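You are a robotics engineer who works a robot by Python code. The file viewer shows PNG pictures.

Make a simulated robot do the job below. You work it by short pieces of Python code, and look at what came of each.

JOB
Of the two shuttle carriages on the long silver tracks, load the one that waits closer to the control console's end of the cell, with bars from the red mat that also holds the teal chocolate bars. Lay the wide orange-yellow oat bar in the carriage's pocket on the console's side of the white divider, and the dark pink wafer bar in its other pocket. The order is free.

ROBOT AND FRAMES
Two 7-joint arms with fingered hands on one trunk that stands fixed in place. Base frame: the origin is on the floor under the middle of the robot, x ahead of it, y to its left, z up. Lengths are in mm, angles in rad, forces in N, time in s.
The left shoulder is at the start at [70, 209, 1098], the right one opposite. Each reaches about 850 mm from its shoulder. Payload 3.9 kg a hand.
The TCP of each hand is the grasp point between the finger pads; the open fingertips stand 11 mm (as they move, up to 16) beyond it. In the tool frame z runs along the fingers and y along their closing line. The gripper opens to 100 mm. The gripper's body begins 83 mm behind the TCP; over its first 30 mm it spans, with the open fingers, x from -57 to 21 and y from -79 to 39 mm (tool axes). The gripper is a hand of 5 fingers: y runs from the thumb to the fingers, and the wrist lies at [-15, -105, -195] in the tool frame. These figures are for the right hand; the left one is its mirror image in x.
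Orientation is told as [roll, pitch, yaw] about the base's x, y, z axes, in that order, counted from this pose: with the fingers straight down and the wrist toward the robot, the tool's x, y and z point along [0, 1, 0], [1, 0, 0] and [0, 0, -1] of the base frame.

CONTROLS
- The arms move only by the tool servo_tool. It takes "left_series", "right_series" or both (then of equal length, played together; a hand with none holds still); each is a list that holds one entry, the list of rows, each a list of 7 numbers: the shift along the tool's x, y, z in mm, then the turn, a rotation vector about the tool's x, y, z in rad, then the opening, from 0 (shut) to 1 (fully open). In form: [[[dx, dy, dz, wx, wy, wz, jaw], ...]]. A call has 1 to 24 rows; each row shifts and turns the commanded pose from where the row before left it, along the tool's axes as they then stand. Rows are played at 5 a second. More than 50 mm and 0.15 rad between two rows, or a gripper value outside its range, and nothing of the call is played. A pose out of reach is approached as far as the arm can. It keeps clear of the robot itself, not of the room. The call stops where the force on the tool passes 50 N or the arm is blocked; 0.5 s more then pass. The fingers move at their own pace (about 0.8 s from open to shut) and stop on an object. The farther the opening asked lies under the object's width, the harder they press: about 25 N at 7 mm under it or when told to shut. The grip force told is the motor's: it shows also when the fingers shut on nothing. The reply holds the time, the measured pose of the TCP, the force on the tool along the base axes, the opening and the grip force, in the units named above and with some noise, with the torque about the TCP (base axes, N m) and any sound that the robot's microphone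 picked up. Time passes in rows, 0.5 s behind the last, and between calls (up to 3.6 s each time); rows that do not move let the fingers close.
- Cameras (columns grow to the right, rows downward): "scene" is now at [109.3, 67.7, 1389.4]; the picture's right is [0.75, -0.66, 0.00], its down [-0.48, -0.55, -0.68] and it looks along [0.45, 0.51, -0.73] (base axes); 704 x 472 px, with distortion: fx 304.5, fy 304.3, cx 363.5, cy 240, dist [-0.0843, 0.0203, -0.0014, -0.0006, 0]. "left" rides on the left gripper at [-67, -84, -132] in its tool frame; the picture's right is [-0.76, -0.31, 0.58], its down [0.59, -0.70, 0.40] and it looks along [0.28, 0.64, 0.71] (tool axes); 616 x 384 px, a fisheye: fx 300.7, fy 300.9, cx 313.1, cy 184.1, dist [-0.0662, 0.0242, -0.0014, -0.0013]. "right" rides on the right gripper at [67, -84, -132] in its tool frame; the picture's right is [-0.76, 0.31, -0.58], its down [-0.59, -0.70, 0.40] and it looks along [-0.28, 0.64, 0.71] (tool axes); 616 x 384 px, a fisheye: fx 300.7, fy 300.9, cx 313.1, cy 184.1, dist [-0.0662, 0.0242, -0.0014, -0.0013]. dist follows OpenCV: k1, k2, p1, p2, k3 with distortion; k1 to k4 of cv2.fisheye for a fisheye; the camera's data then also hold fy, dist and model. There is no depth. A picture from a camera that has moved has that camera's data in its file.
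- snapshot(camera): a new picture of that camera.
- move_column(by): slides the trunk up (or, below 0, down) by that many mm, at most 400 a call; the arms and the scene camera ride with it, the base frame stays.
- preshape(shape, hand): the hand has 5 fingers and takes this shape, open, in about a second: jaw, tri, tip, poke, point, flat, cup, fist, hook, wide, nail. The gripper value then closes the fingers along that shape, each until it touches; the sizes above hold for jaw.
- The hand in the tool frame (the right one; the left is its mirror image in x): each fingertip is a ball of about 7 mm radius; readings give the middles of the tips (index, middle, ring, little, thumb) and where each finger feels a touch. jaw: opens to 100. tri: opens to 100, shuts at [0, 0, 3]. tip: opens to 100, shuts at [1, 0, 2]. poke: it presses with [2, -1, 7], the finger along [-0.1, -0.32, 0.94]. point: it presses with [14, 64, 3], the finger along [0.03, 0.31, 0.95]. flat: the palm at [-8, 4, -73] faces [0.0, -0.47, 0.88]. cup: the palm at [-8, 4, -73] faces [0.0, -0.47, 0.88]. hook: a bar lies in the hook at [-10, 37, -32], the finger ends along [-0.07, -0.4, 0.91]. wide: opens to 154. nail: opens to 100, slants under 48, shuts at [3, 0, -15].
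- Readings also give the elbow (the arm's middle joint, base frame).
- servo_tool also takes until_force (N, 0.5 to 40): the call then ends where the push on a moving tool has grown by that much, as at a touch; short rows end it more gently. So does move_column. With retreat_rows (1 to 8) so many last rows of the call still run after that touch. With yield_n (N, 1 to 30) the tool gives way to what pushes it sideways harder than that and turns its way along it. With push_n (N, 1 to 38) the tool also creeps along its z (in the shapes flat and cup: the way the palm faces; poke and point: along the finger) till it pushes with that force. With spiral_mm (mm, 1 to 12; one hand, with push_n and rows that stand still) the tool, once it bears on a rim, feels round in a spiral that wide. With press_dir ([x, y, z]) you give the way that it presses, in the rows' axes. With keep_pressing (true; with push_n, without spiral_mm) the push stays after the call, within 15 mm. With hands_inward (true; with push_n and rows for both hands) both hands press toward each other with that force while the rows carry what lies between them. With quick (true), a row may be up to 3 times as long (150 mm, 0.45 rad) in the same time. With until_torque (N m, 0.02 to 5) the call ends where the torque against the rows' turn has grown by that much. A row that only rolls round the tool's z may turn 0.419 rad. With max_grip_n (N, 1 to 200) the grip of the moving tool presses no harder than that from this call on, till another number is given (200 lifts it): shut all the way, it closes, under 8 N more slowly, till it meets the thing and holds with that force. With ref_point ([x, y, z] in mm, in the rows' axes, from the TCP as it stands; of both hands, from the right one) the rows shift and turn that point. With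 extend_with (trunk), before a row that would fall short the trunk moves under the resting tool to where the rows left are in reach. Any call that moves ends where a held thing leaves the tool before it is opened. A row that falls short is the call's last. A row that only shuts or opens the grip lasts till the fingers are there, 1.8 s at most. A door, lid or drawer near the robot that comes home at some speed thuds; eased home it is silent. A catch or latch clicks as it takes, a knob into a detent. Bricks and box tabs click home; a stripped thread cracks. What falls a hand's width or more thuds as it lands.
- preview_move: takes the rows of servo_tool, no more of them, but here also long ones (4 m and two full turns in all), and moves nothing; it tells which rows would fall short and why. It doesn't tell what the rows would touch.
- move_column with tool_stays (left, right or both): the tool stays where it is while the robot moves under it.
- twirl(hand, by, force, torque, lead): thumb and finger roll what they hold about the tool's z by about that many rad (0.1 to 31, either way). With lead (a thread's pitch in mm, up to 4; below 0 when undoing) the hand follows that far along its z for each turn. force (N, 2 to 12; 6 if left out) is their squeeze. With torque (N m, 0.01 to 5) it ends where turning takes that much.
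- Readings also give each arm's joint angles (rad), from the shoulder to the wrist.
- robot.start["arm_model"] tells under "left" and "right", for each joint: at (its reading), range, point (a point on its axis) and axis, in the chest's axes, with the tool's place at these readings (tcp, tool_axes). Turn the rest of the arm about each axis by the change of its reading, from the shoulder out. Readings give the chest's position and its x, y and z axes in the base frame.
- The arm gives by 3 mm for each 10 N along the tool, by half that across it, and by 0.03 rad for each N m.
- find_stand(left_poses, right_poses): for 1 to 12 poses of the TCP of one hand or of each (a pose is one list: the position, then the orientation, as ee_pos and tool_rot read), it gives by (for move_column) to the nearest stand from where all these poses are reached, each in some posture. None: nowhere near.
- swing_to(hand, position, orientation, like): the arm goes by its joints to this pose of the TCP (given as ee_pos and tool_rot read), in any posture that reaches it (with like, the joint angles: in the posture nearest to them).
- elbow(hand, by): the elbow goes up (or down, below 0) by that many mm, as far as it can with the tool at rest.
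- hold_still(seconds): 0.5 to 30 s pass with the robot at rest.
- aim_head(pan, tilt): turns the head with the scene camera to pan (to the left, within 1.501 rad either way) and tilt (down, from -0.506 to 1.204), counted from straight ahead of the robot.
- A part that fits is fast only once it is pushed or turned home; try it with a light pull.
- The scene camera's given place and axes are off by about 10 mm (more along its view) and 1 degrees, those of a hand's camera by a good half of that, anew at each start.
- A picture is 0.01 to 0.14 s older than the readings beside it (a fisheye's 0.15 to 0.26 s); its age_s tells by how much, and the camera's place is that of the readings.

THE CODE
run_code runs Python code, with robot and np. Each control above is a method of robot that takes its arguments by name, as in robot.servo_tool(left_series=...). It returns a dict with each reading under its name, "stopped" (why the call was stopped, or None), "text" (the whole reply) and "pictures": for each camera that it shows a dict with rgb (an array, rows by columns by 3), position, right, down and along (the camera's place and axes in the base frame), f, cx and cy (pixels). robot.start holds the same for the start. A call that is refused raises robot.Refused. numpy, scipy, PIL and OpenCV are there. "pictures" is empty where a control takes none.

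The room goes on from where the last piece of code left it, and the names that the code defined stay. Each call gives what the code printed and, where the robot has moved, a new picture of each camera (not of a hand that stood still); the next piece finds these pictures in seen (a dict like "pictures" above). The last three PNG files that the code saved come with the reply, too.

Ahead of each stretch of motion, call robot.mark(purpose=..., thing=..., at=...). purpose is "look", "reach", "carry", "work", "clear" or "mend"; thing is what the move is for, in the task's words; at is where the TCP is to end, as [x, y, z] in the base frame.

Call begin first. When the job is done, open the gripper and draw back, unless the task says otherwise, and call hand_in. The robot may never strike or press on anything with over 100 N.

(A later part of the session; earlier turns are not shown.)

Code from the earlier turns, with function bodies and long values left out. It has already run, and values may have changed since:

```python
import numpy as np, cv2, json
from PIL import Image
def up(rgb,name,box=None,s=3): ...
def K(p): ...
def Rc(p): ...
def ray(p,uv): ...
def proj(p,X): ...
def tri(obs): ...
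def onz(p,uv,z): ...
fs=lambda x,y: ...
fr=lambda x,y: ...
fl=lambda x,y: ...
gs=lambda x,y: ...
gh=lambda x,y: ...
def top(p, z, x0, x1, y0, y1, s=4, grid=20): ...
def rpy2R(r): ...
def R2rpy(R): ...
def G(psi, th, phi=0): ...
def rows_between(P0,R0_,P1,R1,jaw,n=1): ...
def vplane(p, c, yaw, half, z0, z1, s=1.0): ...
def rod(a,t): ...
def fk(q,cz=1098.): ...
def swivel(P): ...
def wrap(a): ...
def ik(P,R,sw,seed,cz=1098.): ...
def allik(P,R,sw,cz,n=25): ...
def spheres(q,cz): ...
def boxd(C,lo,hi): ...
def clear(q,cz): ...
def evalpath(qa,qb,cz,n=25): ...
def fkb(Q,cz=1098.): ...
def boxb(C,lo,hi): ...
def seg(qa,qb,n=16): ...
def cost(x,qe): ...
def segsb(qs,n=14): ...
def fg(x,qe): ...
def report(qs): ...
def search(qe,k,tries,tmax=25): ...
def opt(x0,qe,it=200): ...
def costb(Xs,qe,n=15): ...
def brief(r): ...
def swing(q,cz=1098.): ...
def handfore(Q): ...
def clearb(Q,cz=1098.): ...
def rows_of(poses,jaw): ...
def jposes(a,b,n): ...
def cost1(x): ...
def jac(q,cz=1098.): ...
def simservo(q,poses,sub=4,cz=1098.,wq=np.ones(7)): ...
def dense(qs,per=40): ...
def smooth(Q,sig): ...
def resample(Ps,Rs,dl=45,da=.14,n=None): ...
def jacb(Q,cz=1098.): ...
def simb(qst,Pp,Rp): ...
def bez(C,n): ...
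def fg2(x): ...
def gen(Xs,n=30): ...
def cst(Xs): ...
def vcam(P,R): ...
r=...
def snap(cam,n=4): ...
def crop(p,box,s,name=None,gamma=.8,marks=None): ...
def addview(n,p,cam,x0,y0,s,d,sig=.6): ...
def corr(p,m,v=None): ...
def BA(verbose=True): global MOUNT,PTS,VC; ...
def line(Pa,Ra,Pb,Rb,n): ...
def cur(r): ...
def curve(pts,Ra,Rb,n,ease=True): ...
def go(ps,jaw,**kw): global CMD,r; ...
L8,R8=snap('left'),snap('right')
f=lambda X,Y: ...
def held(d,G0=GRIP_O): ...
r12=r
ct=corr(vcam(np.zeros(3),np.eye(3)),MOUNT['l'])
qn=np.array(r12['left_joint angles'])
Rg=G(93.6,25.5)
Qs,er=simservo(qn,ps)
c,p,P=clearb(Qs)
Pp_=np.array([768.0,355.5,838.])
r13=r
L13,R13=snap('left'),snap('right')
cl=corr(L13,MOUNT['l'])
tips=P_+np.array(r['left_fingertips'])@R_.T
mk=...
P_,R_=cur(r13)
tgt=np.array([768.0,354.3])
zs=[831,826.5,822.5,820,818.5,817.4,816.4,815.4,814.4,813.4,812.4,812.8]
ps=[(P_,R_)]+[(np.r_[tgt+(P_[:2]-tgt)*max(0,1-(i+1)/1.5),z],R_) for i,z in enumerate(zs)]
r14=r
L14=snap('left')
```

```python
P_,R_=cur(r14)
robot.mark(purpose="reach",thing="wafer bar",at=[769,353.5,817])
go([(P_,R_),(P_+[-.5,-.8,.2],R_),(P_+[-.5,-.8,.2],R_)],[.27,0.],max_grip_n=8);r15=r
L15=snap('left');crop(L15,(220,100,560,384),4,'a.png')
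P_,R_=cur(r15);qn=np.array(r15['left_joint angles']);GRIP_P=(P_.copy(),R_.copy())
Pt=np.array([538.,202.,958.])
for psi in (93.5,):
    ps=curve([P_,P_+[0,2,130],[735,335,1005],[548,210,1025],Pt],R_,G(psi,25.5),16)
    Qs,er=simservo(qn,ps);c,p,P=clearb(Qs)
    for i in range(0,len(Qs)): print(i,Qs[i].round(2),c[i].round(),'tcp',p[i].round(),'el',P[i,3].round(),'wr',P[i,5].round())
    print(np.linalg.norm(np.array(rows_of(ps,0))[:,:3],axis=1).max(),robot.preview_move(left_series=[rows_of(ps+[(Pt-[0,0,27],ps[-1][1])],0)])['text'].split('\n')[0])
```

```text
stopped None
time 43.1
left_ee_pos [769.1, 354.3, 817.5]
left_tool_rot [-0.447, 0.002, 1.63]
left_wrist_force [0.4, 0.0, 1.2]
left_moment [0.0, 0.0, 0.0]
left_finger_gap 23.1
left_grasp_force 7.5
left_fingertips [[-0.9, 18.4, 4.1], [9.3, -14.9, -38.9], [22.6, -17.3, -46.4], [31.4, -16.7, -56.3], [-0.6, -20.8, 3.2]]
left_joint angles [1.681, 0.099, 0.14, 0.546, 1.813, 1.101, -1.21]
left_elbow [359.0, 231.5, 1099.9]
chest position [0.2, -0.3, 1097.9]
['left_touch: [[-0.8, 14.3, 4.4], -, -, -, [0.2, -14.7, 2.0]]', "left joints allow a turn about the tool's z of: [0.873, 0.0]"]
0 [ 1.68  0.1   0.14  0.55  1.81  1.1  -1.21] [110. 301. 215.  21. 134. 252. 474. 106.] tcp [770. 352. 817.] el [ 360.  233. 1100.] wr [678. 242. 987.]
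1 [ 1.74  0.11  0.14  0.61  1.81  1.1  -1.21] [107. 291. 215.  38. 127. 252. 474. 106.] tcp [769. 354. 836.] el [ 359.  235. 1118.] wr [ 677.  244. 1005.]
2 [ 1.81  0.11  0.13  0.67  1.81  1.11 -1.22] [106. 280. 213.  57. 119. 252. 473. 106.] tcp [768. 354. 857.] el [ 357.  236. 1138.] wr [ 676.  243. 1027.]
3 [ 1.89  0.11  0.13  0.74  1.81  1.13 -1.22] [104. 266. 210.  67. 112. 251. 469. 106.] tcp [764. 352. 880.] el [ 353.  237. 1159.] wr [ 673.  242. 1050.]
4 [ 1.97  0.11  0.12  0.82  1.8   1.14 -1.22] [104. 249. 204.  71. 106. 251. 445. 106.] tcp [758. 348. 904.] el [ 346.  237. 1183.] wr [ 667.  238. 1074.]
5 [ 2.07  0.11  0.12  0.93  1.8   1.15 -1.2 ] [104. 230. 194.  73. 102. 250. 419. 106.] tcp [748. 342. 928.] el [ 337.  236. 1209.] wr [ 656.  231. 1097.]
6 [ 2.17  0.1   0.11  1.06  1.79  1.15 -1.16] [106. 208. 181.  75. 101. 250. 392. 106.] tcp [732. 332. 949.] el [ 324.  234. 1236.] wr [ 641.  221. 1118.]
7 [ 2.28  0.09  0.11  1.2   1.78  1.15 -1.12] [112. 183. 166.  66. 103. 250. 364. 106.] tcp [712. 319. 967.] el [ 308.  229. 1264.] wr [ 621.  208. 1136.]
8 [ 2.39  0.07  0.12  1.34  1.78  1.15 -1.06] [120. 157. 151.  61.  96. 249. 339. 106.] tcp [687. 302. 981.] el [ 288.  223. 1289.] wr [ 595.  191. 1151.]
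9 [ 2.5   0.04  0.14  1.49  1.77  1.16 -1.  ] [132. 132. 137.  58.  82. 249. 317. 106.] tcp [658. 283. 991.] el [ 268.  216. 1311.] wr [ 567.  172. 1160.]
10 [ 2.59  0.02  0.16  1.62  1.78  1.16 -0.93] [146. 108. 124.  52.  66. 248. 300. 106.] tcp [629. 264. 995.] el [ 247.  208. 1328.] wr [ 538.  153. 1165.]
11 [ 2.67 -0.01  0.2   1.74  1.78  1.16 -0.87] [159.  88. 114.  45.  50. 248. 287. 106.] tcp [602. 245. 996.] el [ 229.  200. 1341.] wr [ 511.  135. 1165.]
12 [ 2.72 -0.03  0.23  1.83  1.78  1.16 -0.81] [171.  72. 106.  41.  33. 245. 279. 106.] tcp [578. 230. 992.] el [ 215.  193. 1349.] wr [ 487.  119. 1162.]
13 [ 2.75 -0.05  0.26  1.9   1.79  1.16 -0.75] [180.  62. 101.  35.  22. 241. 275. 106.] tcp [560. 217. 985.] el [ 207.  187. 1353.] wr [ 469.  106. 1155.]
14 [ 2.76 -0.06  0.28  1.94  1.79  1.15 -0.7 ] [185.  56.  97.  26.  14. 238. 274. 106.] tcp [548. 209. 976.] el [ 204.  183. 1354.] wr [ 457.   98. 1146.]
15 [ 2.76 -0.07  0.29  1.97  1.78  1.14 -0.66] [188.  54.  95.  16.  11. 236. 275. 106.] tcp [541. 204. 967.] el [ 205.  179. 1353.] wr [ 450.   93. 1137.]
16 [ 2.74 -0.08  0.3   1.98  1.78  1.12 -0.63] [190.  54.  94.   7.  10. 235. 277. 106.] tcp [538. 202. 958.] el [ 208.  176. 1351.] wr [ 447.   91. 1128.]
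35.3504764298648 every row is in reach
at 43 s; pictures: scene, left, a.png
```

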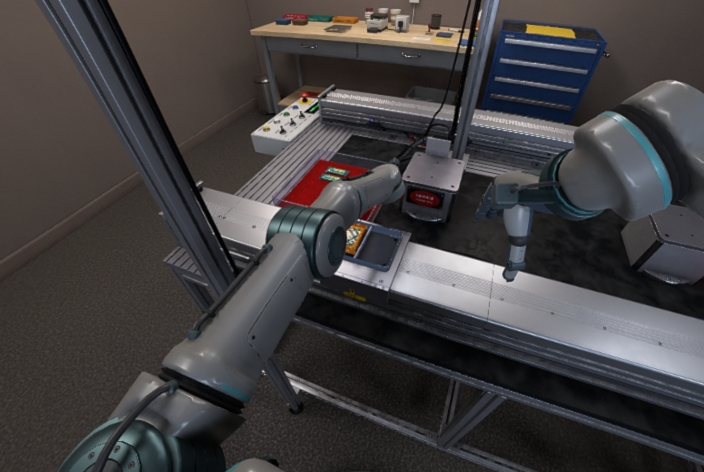

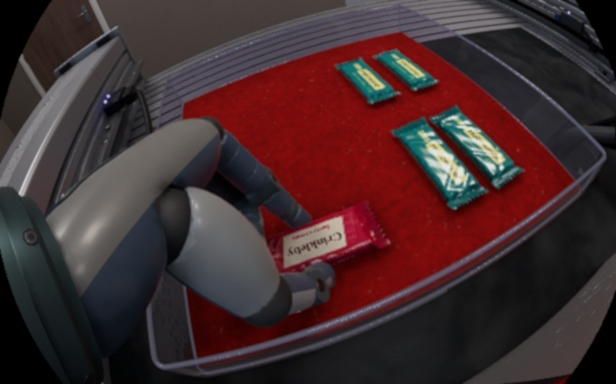

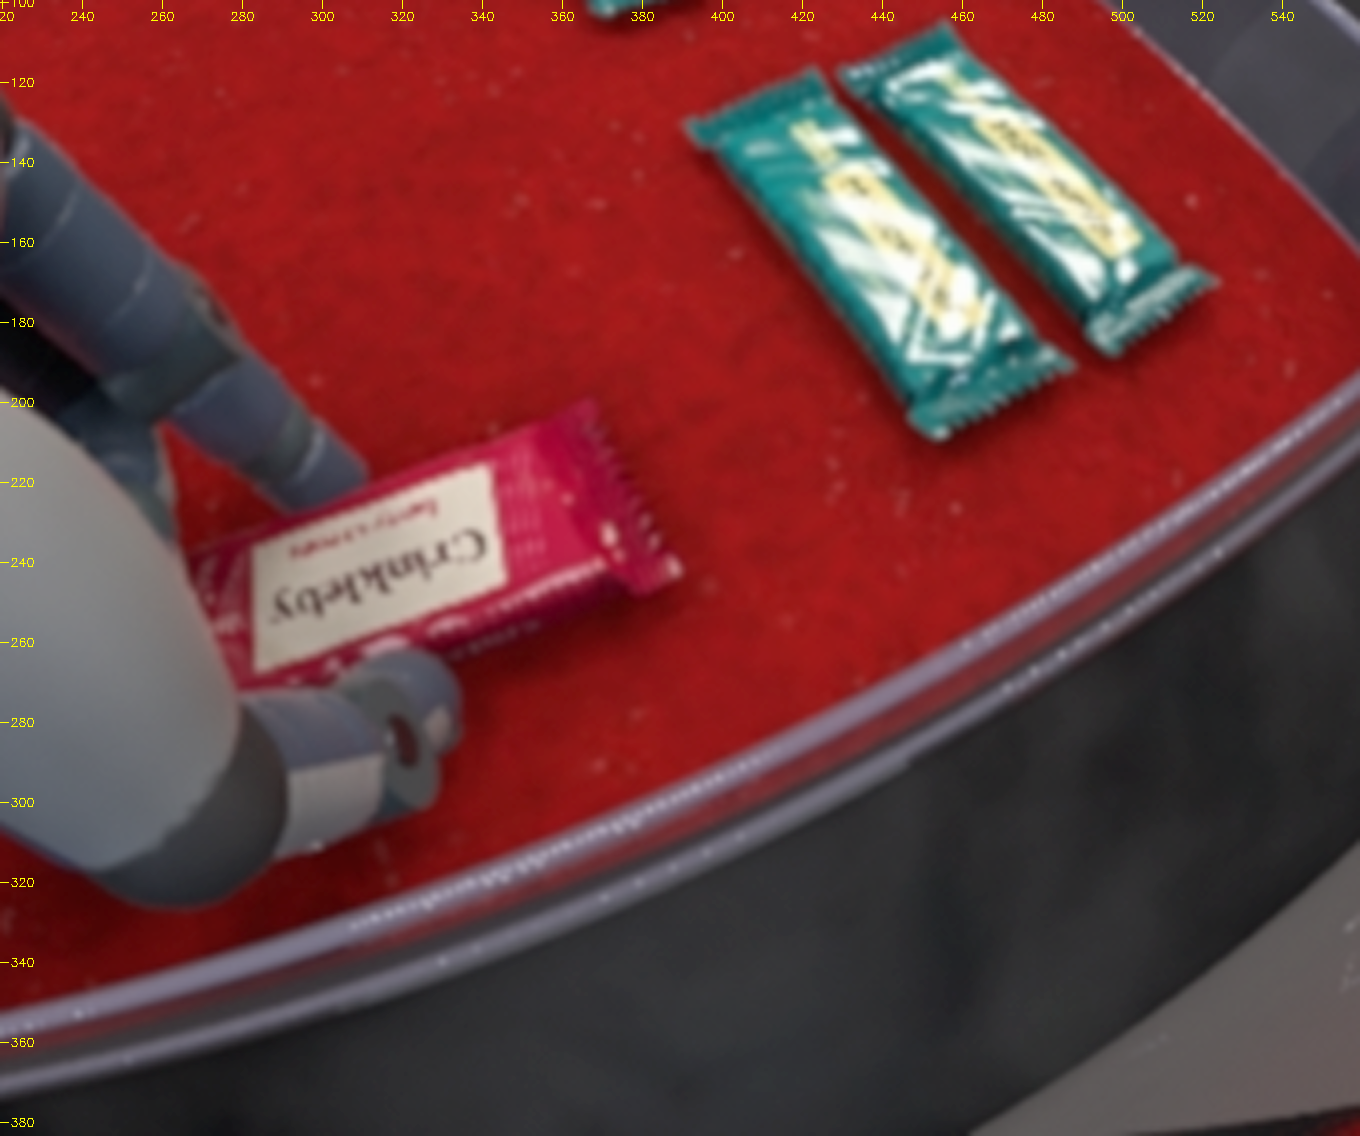

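```python
robot.mark(purpose="carry",thing="wafer bar",at=[538.2,201.5,934.5])
Pt=np.array([539.,202.,960.])
ps=curve([P_,P_+[0,2,130],[735,335,1005],[548,210,1025],Pt],R_,R_,16)
go(ps,0.);r16=r
L16=snap('left');crop(L16,(220,100,560,384),4,'a.png')
c16=corr(L16,MOUNT['l']);print(proj(c16,[PTS['sFR'],PTS['divF'],PTS['divN'],PTS['sNR']]).round(1))
Image.fromarray(np.hstack([top(c16,z,470,610,140,300,4,20) for z in (920,932.5)])).save('b.png')
```

```text
stopped stopped in row 5 (left hand): the held thing left the tool; the commanded pose is now the measured one
time 44.4
left_ee_pos [766.5, 352.1, 875.9]
left_tool_rot [-0.447, 0.002, 1.63]
left_wrist_force [0.7, 1.2, 0.1]
left_moment [-0.01, 0.03, -0.05]
left_finger_gap 7.9
left_grasp_force 0.0
left_fingertips [[-1.7, 14.2, 3.5], [8.2, -11.6, -31.8], [23.9, -17.1, -40.0], [33.1, -15.7, -48.6], [1.1, -10.2, 3.5]]
left_joint angles [1.864, 0.12, 0.155, 0.707, 1.777, 1.141, -1.229]
left_elbow [352.2, 237.2, 1154.7]
chest position [2.4, 0.6, 1098.2]
["left joints allow a turn about the tool's z of: [0.873, -0.175]", 'stopped in row 5 (left hand): the held thing left the tool; the commanded pose is now the measured one']
[[ 57.6 517. ]
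 [ 28.  436. ]
 [-17.4 414.2]
 [ 12.4 485.7]]
at 45 s; pictures: scene, left, a.png, b.png
```

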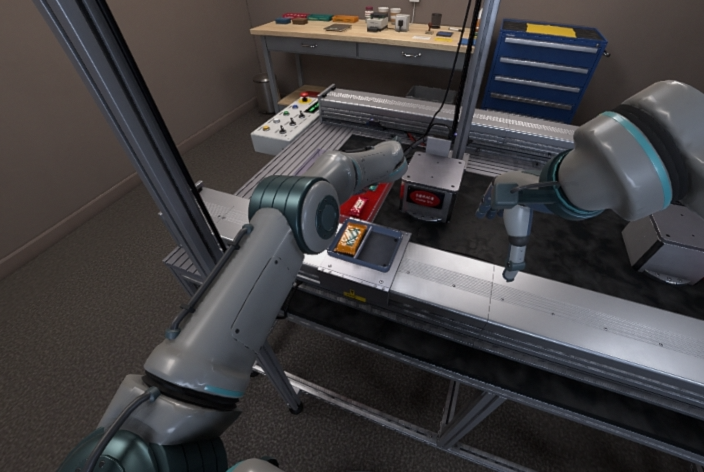

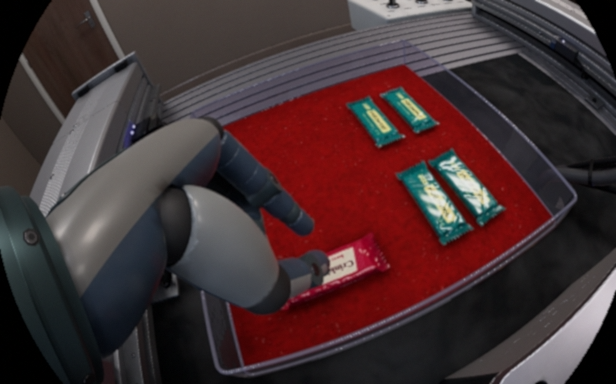

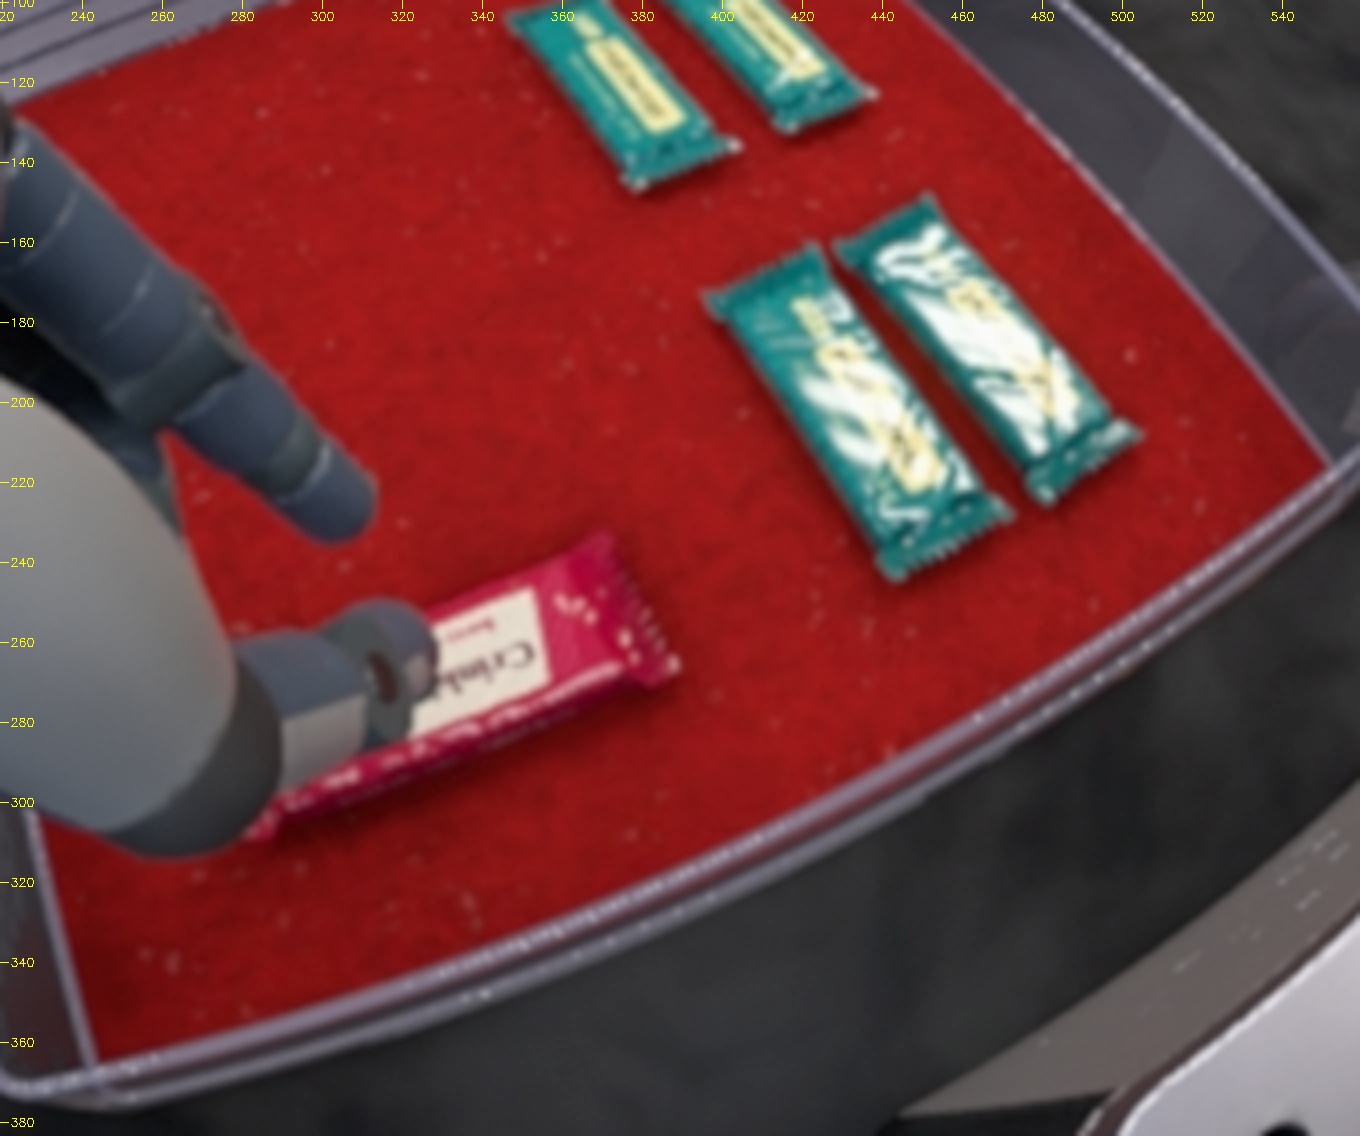

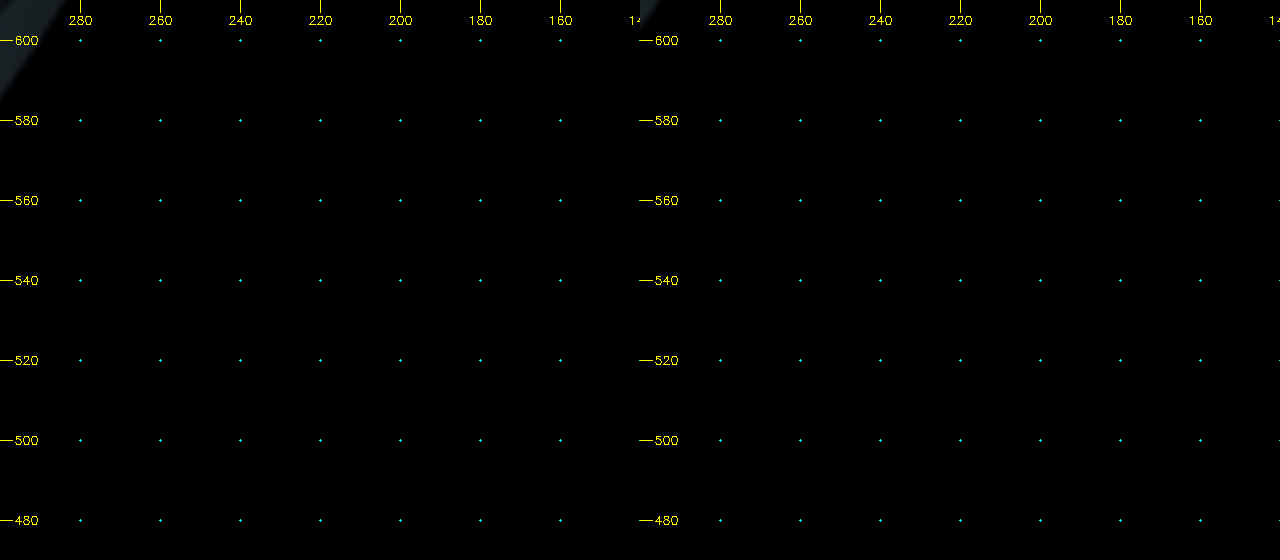

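```python
CV={'L6':VC['L6'],'L7':VC['L7'],'L8':corr(L8,MOUNT['l']),'L13':corr(L13,MOUNT['l']),'L14':corr(L14,MOUNT['l']),'L16':c16}
def patch(p,z,b,s=3):
    im=top(p,z,*b,s,0).astype(np.float32);g=im[...,1]+.5*im[...,0];g=g-cv2.GaussianBlur(g,(0,0),9);return g/g.std()
def sweep(a,b,box,zs):
    sc=[(patch(CV[a],z,box)*patch(CV[b],z,box)).mean() for z in zs];i=int(np.argmax(sc));return round(float(zs[i]),1),round(float(sc[i]),2)
zs=np.arange(796,826,.5)
for a,b in (('L8','L14'),('L7','L13'),('L6','L14'),('L6','L8'),('L8','L13'),('L7','L14')):
    print(a,b,'mat',sweep(a,b,(822,848,325,400),zs),sweep(a,b,(810,846,400,480),zs),'pink label',sweep(a,b,(772,796,344,366),zs),'teal',sweep(a,b,(860,882,360,410),zs))
print('oat',sweep('L6','L8',(755,790,408,436),zs),sweep('L7','L8',(755,790,408,436),zs))
Image.fromarray(np.hstack([top(CV[n],816,700,830,295,395,5,20) for n in ('L13','L14','L16')])).save('a.png')
Image.fromarray(np.hstack([crop(p,(270,190,400,320),5.5,gamma=.6) for p in (L14,L15)])).save('b.png')
```

```text
L8 L14 mat (804.0, 0.31) (802.0, 0.25) pink label (816.0, 0.68) teal (822.5, 0.19)
L7 L13 mat (819.0, 0.25) (825.5, 0.22) pink label (812.5, 0.52) teal (813.0, 0.19)
L6 L14 mat (802.0, 0.41) (803.5, 0.38) pink label (815.5, 0.61) teal (802.0, 0.36)
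L6 L8 mat (805.5, 0.82) (807.5, 0.84) pink label (816.5, 0.82) teal (815.5, 0.69)
L8 L13 mat (819.5, 0.23) (825.5, 0.23) pink label (813.5, 0.55) teal (814.0, 0.1)
L7 L14 mat (802.0, 0.46) (804.0, 0.44) pink label (815.0, 0.54) teal (796.0, 0.39)
oat (822.5, 0.76) (825.5, 0.47)
at 45 s; pictures: a.png, b.png
```

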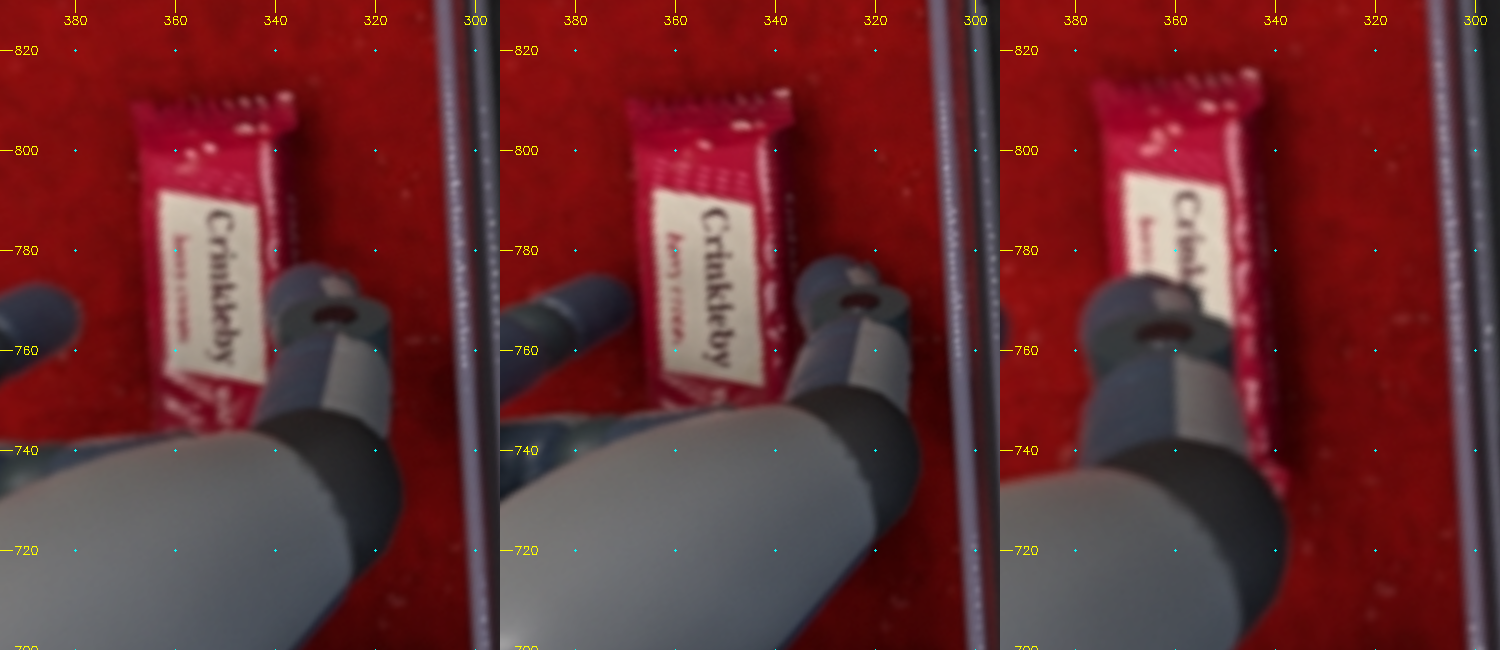

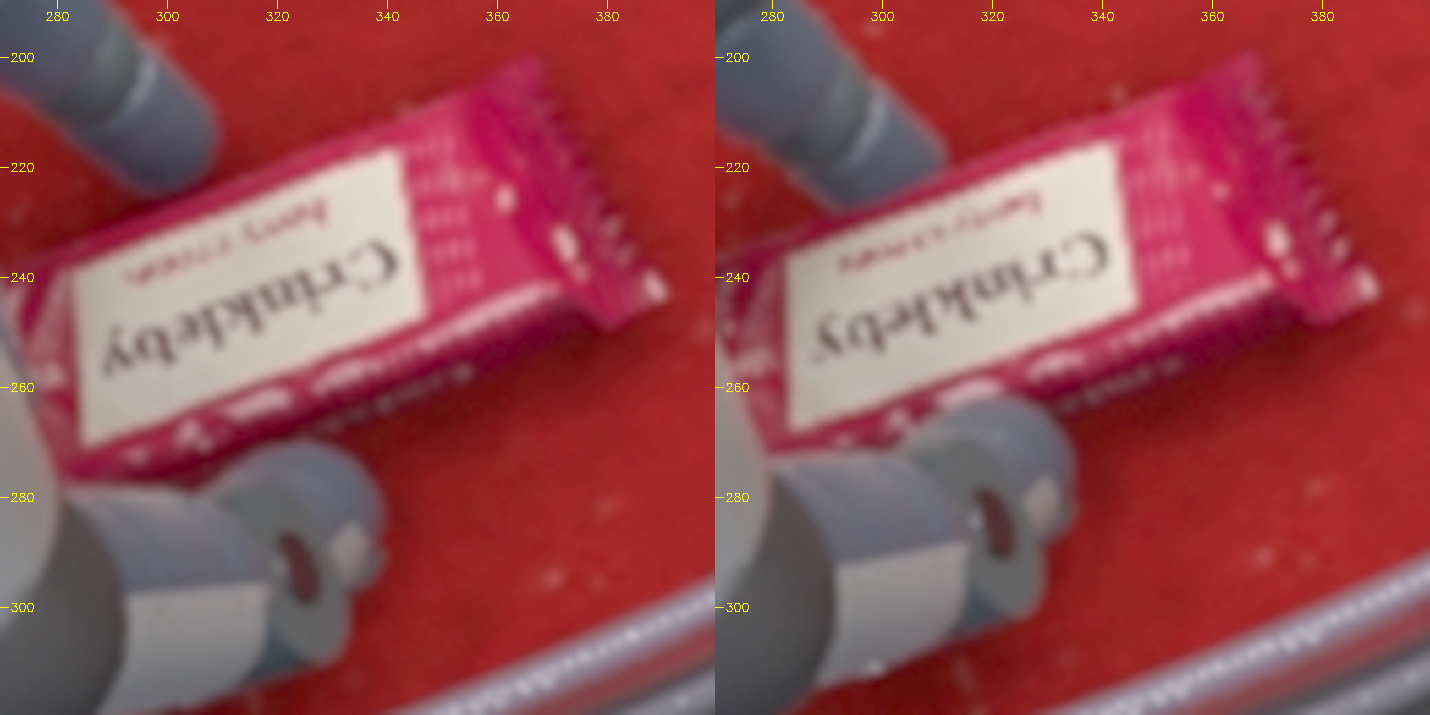

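```python
robot.mark(purpose="mend",thing="wafer bar",at=[775,359,850])
r=robot.preshape(shape='nail',hand='left');P_,R_=cur(r)
Rn=G(88.5,26)
ps=curve([P_,[772,357,872],[775,359,850]],R_,Rn,4)
go(ps,[.6,.4,.39,.39]);r17=r
L17,R17,S17=snap('left'),snap('right'),snap('scene')
c17=corr(L17,MOUNT['l']);P_,R_=cur(r);tips=P_+np.array(r['left_fingertips'])@R_.T;print(tips.round(1))
crop(L17,(180,100,520,384),4,'a.png',marks=proj(c17,tips));crop(R17,(150,0,290,100),9,'b.png',marks=proj(corr(R17,MOUNT['r']),tips))
Image.fromarray(np.hstack([top(c17,z,690,830,280,420,4,20) for z in (815.5,842)])).save('c.png')
```

```text
stopped None
time 46.7
left_ee_pos [774.2, 358.5, 848.6]
left_tool_rot [-0.45, -0.002, 1.549]
left_wrist_force [0.3, -0.2, 0.8]
left_moment [-0.02, -0.02, -0.01]
left_finger_gap 40.6
left_grasp_force 4.3
left_fingertips [[-2.1, 25.2, -13.2], [8.1, -13.1, -33.1], [24.2, -17.3, -41.2], [33.0, -16.1, -50.1], [-1.0, -29.3, -12.0]]
left_joint angles [1.791, 0.147, 0.18, 0.661, 1.765, 1.04, -1.241]
left_elbow [352.3, 245.3, 1131.5]
chest position [1.0, -0.5, 1097.9]
["left joints allow a turn about the tool's z of: [0.698, -0.175]"]
[[770.9 383.8 861.4]
 [752.2 345.8 874.9]
 [734.1 342.  875.1]
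 [722.4 343.5 879.3]
 [769.2 329.3 859.8]]
at 47 s; pictures: scene, left, a.png, b.png, c.png
```

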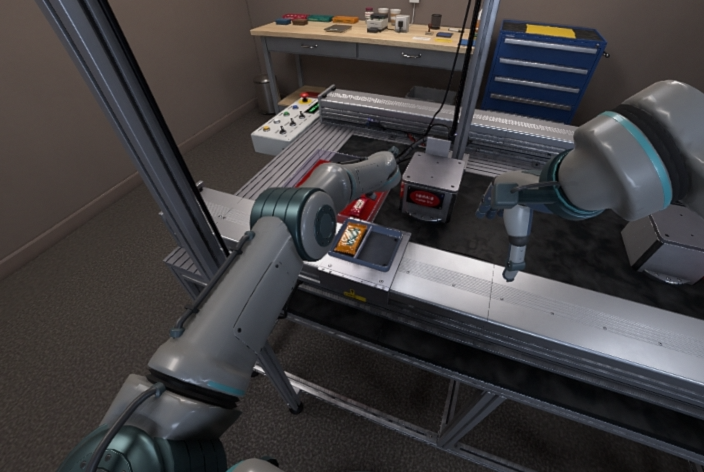

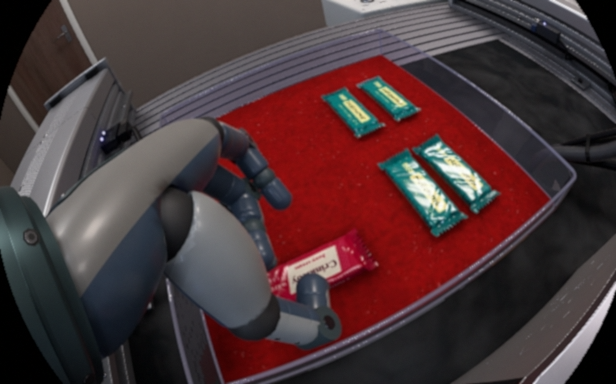

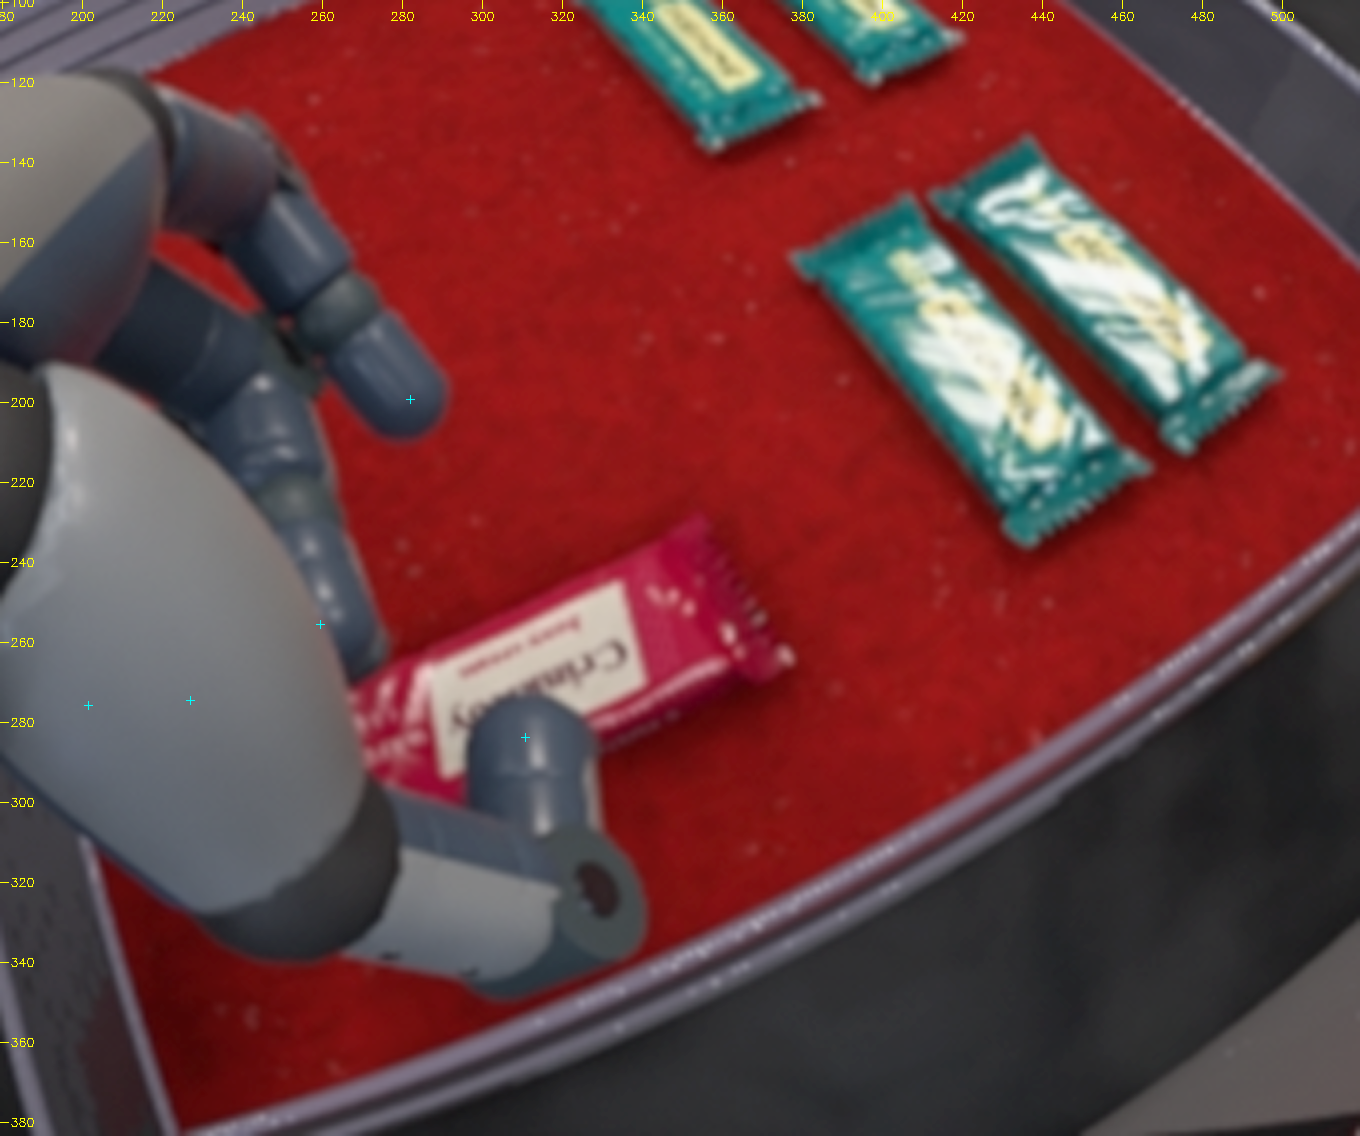

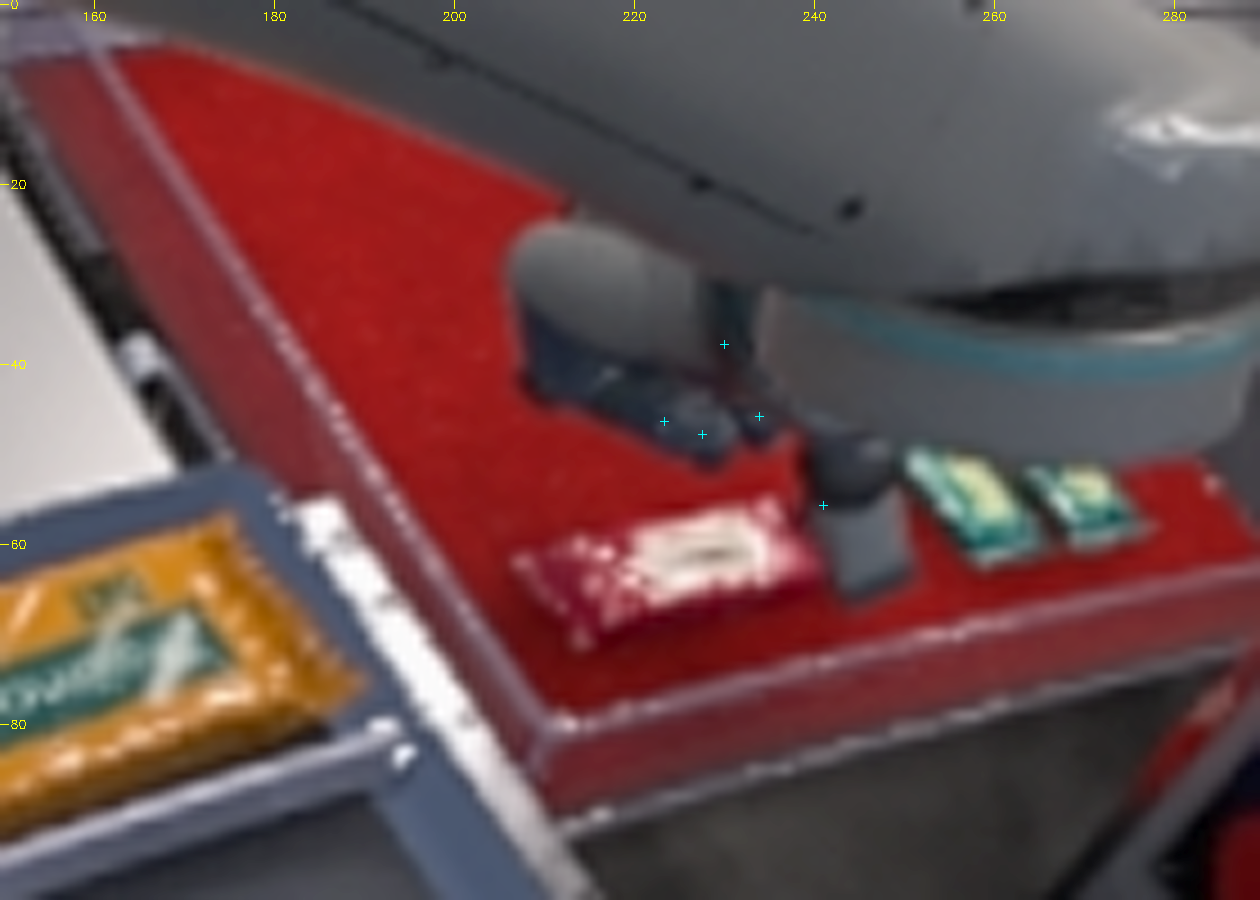

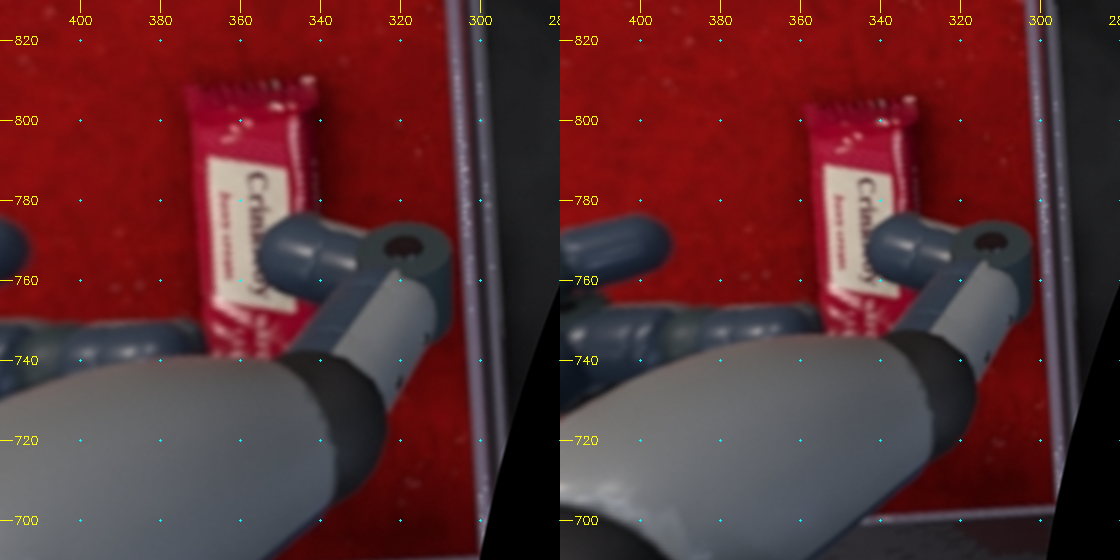

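```python
f2=lambda X,Y:(180+X/4-.5,100+Y/4-.5)
d=ray(ct,f2(596,889));cp=ct['position']
for x in (-9,-10.5,-12):
    C=cp+d*(x-cp[0])/d[0]
    rim_=[cp+ray(ct,f2(*uv))*(x-cp[0])/ray(ct,f2(*uv))[0] for uv in ((648,915),(615,961),(553,885),(578,827),(630,858),(638,948))]
    print(x,C.round(1),[round(float(np.linalg.norm(q-C)),1) for q in rim_],'dist to tip',np.hypot(C[1]+29.3,C[2]+12).round(1))
# wall and bar from the same picture
P_,R_=cur(r17)
Image.fromarray(np.hstack([top(c17,z,730,830,285,375,7,10) for z in (803.5,841.5)])).save('a.png')
Image.fromarray(np.hstack([top(CV[n],z,740,840,285,345,8,10) for n,z in (('L14',803.5),('L14',841.5),('L13',841.5))])).save('b.png')
print(robot.preview_move(left_series=[rows_of([(P_,R_),(np.array([774,362,815.]),R_),(np.array([774,362,799.]),R_)],.39)])['text'])
```

```text
-9 [ -9.  -53.3 -22.8] [9.2, 8.7, 7.8, 7.7, 10.7, 8.1] dist to tip 26.3
-10.5 [-10.5 -54.1 -25.5] [9.0, 8.5, 7.6, 7.5, 10.4, 7.9] dist to tip 28.2
-12 [-12.  -54.8 -28.2] [8.8, 8.3, 7.4, 7.3, 10.1, 7.7] dist to tip 30.2
every row is in reach
left fingertips at the last pose, as now bent (base frame): [[771.0, 387.0, 813.0], [753.0, 350.0, 826.0], [735.0, 346.0, 826.0], [722.0, 347.0, 830.0], [769.0, 333.0, 812.0]]
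at 47 s; pictures: scene, a.png, b.png
```

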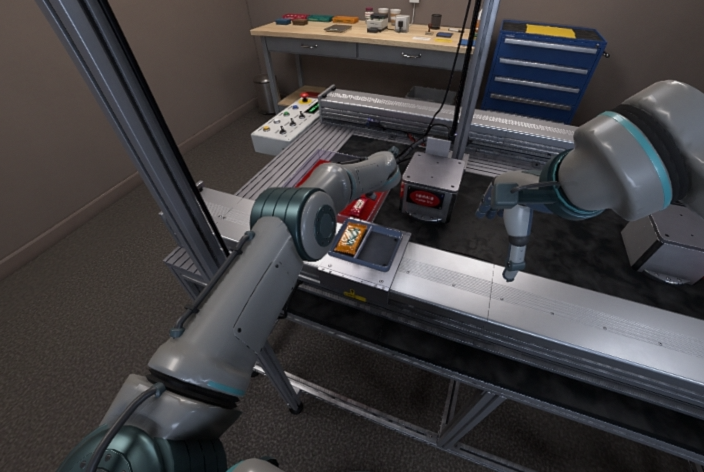

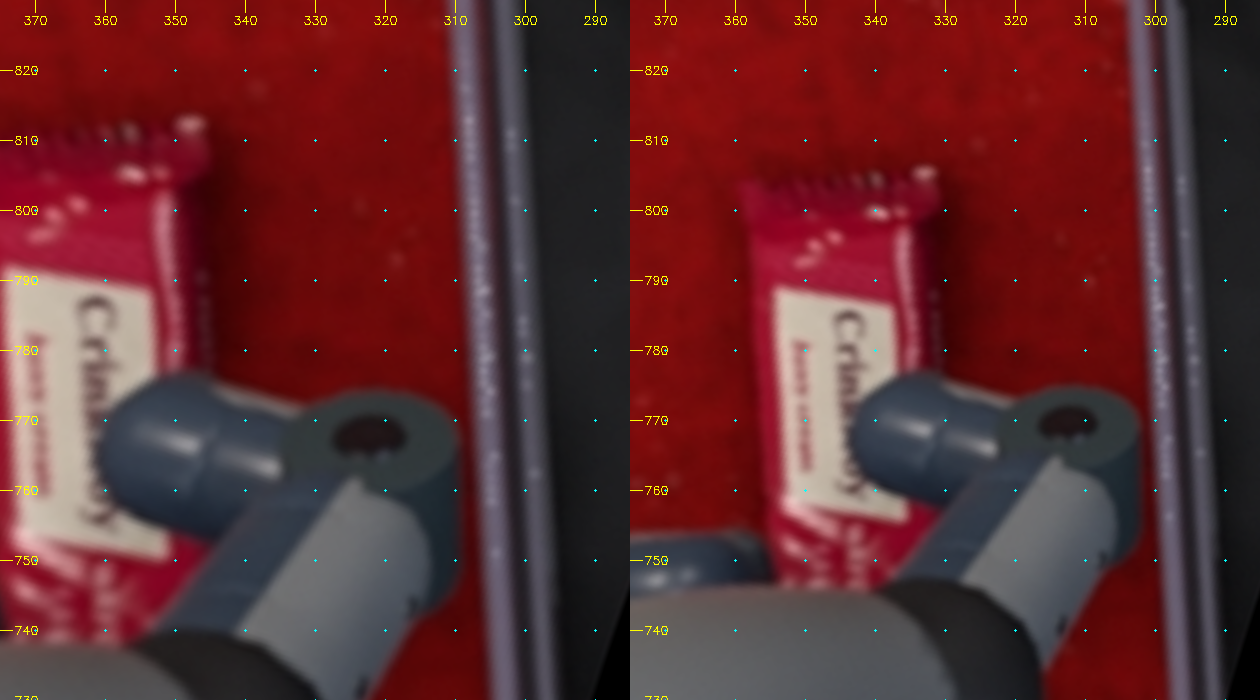

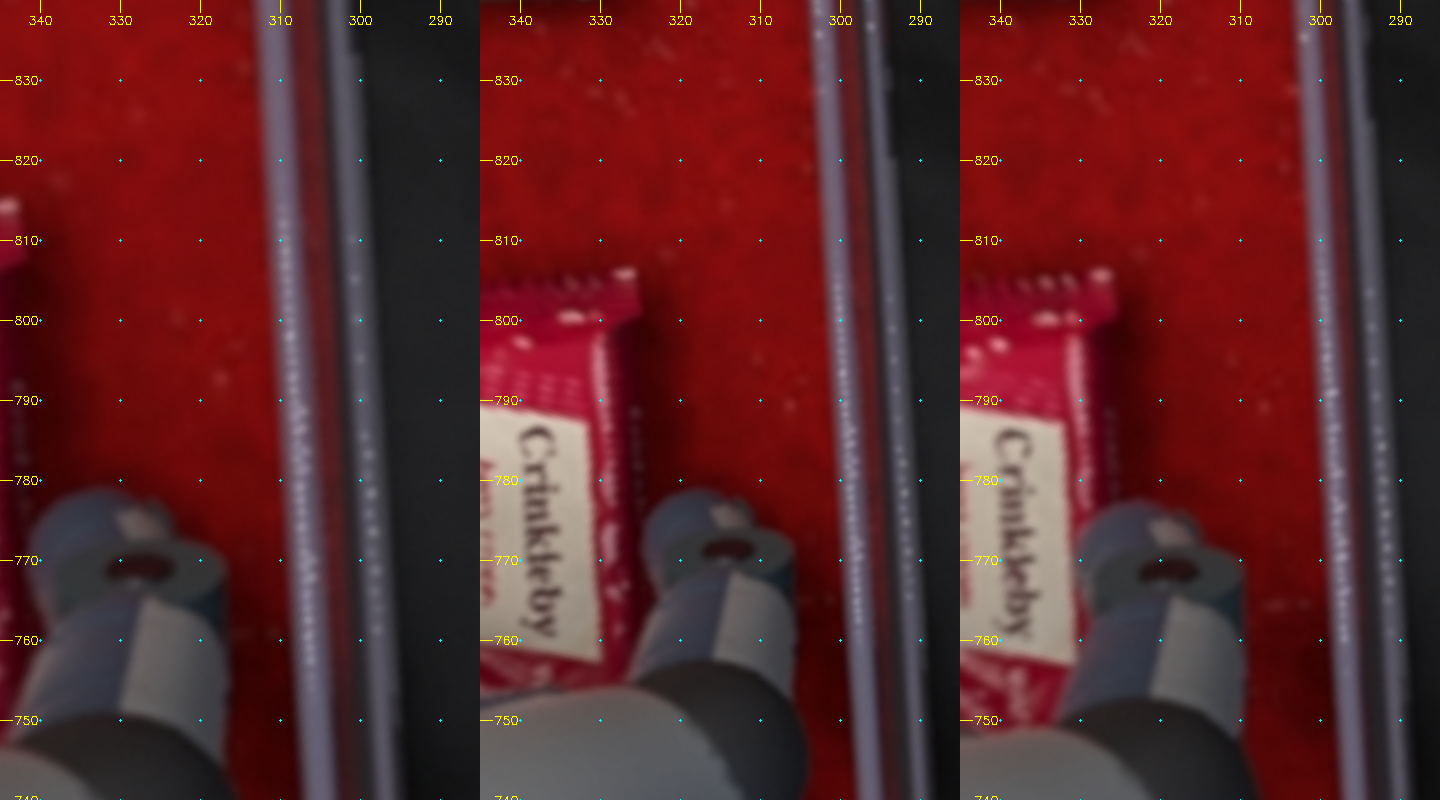

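```python
P_,R_=cur(r17)
zs=[842,836,831,827,823,819,815,811.5,808.5,806,804,802.4,801,799.8,798.7,797.6,796.5,795.5,794.5]
ps=[(P_,R_)]+[(np.array([772.3,np.interp(-z,[-848,-838,-809,-802],[P_[1],364.3,364.3,366.8]),z]),R_) for z in zs]
robot.mark(purpose="mend",thing="wafer bar",at=[772.3,366.5,801])
go(ps,.39,until_force=2.5);r18=r
L18=snap('left');c18=corr(L18,MOUNT['l']);P_,R_=cur(r);tips=P_+np.array(r['left_fingertips'])@R_.T;print(tips.round(1))
crop(L18,(180,100,520,384),4,'a.png')
```

```text
stopped stopped in row 15 (left hand): the force on the tool changed by as much as was asked; the commanded pose now lies on the row's line, as far along as the tool got
time 50.4
left_ee_pos [773.3, 366.4, 803.8]
left_tool_rot [-0.451, 0.0, 1.541]
left_wrist_force [-0.2, -0.2, 1.3]
left_moment [0.01, 0.08, -0.02]
left_finger_gap 38.4
left_grasp_force 0.1
left_fingertips [[-1.9, 27.0, -14.0], [8.2, -12.4, -31.8], [24.2, -17.3, -41.2], [32.6, -15.2, -47.3], [-1.7, -27.1, -14.2]]
left_joint angles [1.658, 0.155, 0.201, 0.553, 1.754, 0.995, -1.227]
left_elbow [359.2, 247.6, 1094.7]
chest position [0.9, -0.6, 1097.8]
['left_touch: [-, -, [28.2, 8.4, -30.4], -, -]', "left joints allow a turn about the tool's z of: [0.698, 0.0]", "stopped in row 15 (left hand): the force on the tool changed by as much as was asked; the commanded pose now lies on the row's line, as far along as the tool got"]
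[[769.7 393.5 817.2]
 [751.7 354.6 828.8]
 [733.1 350.3 830.3]
 [722.9 352.7 832.2]
 [767.8 339.5 817.3]]
at 50 s; pictures: scene, left, a.png
```

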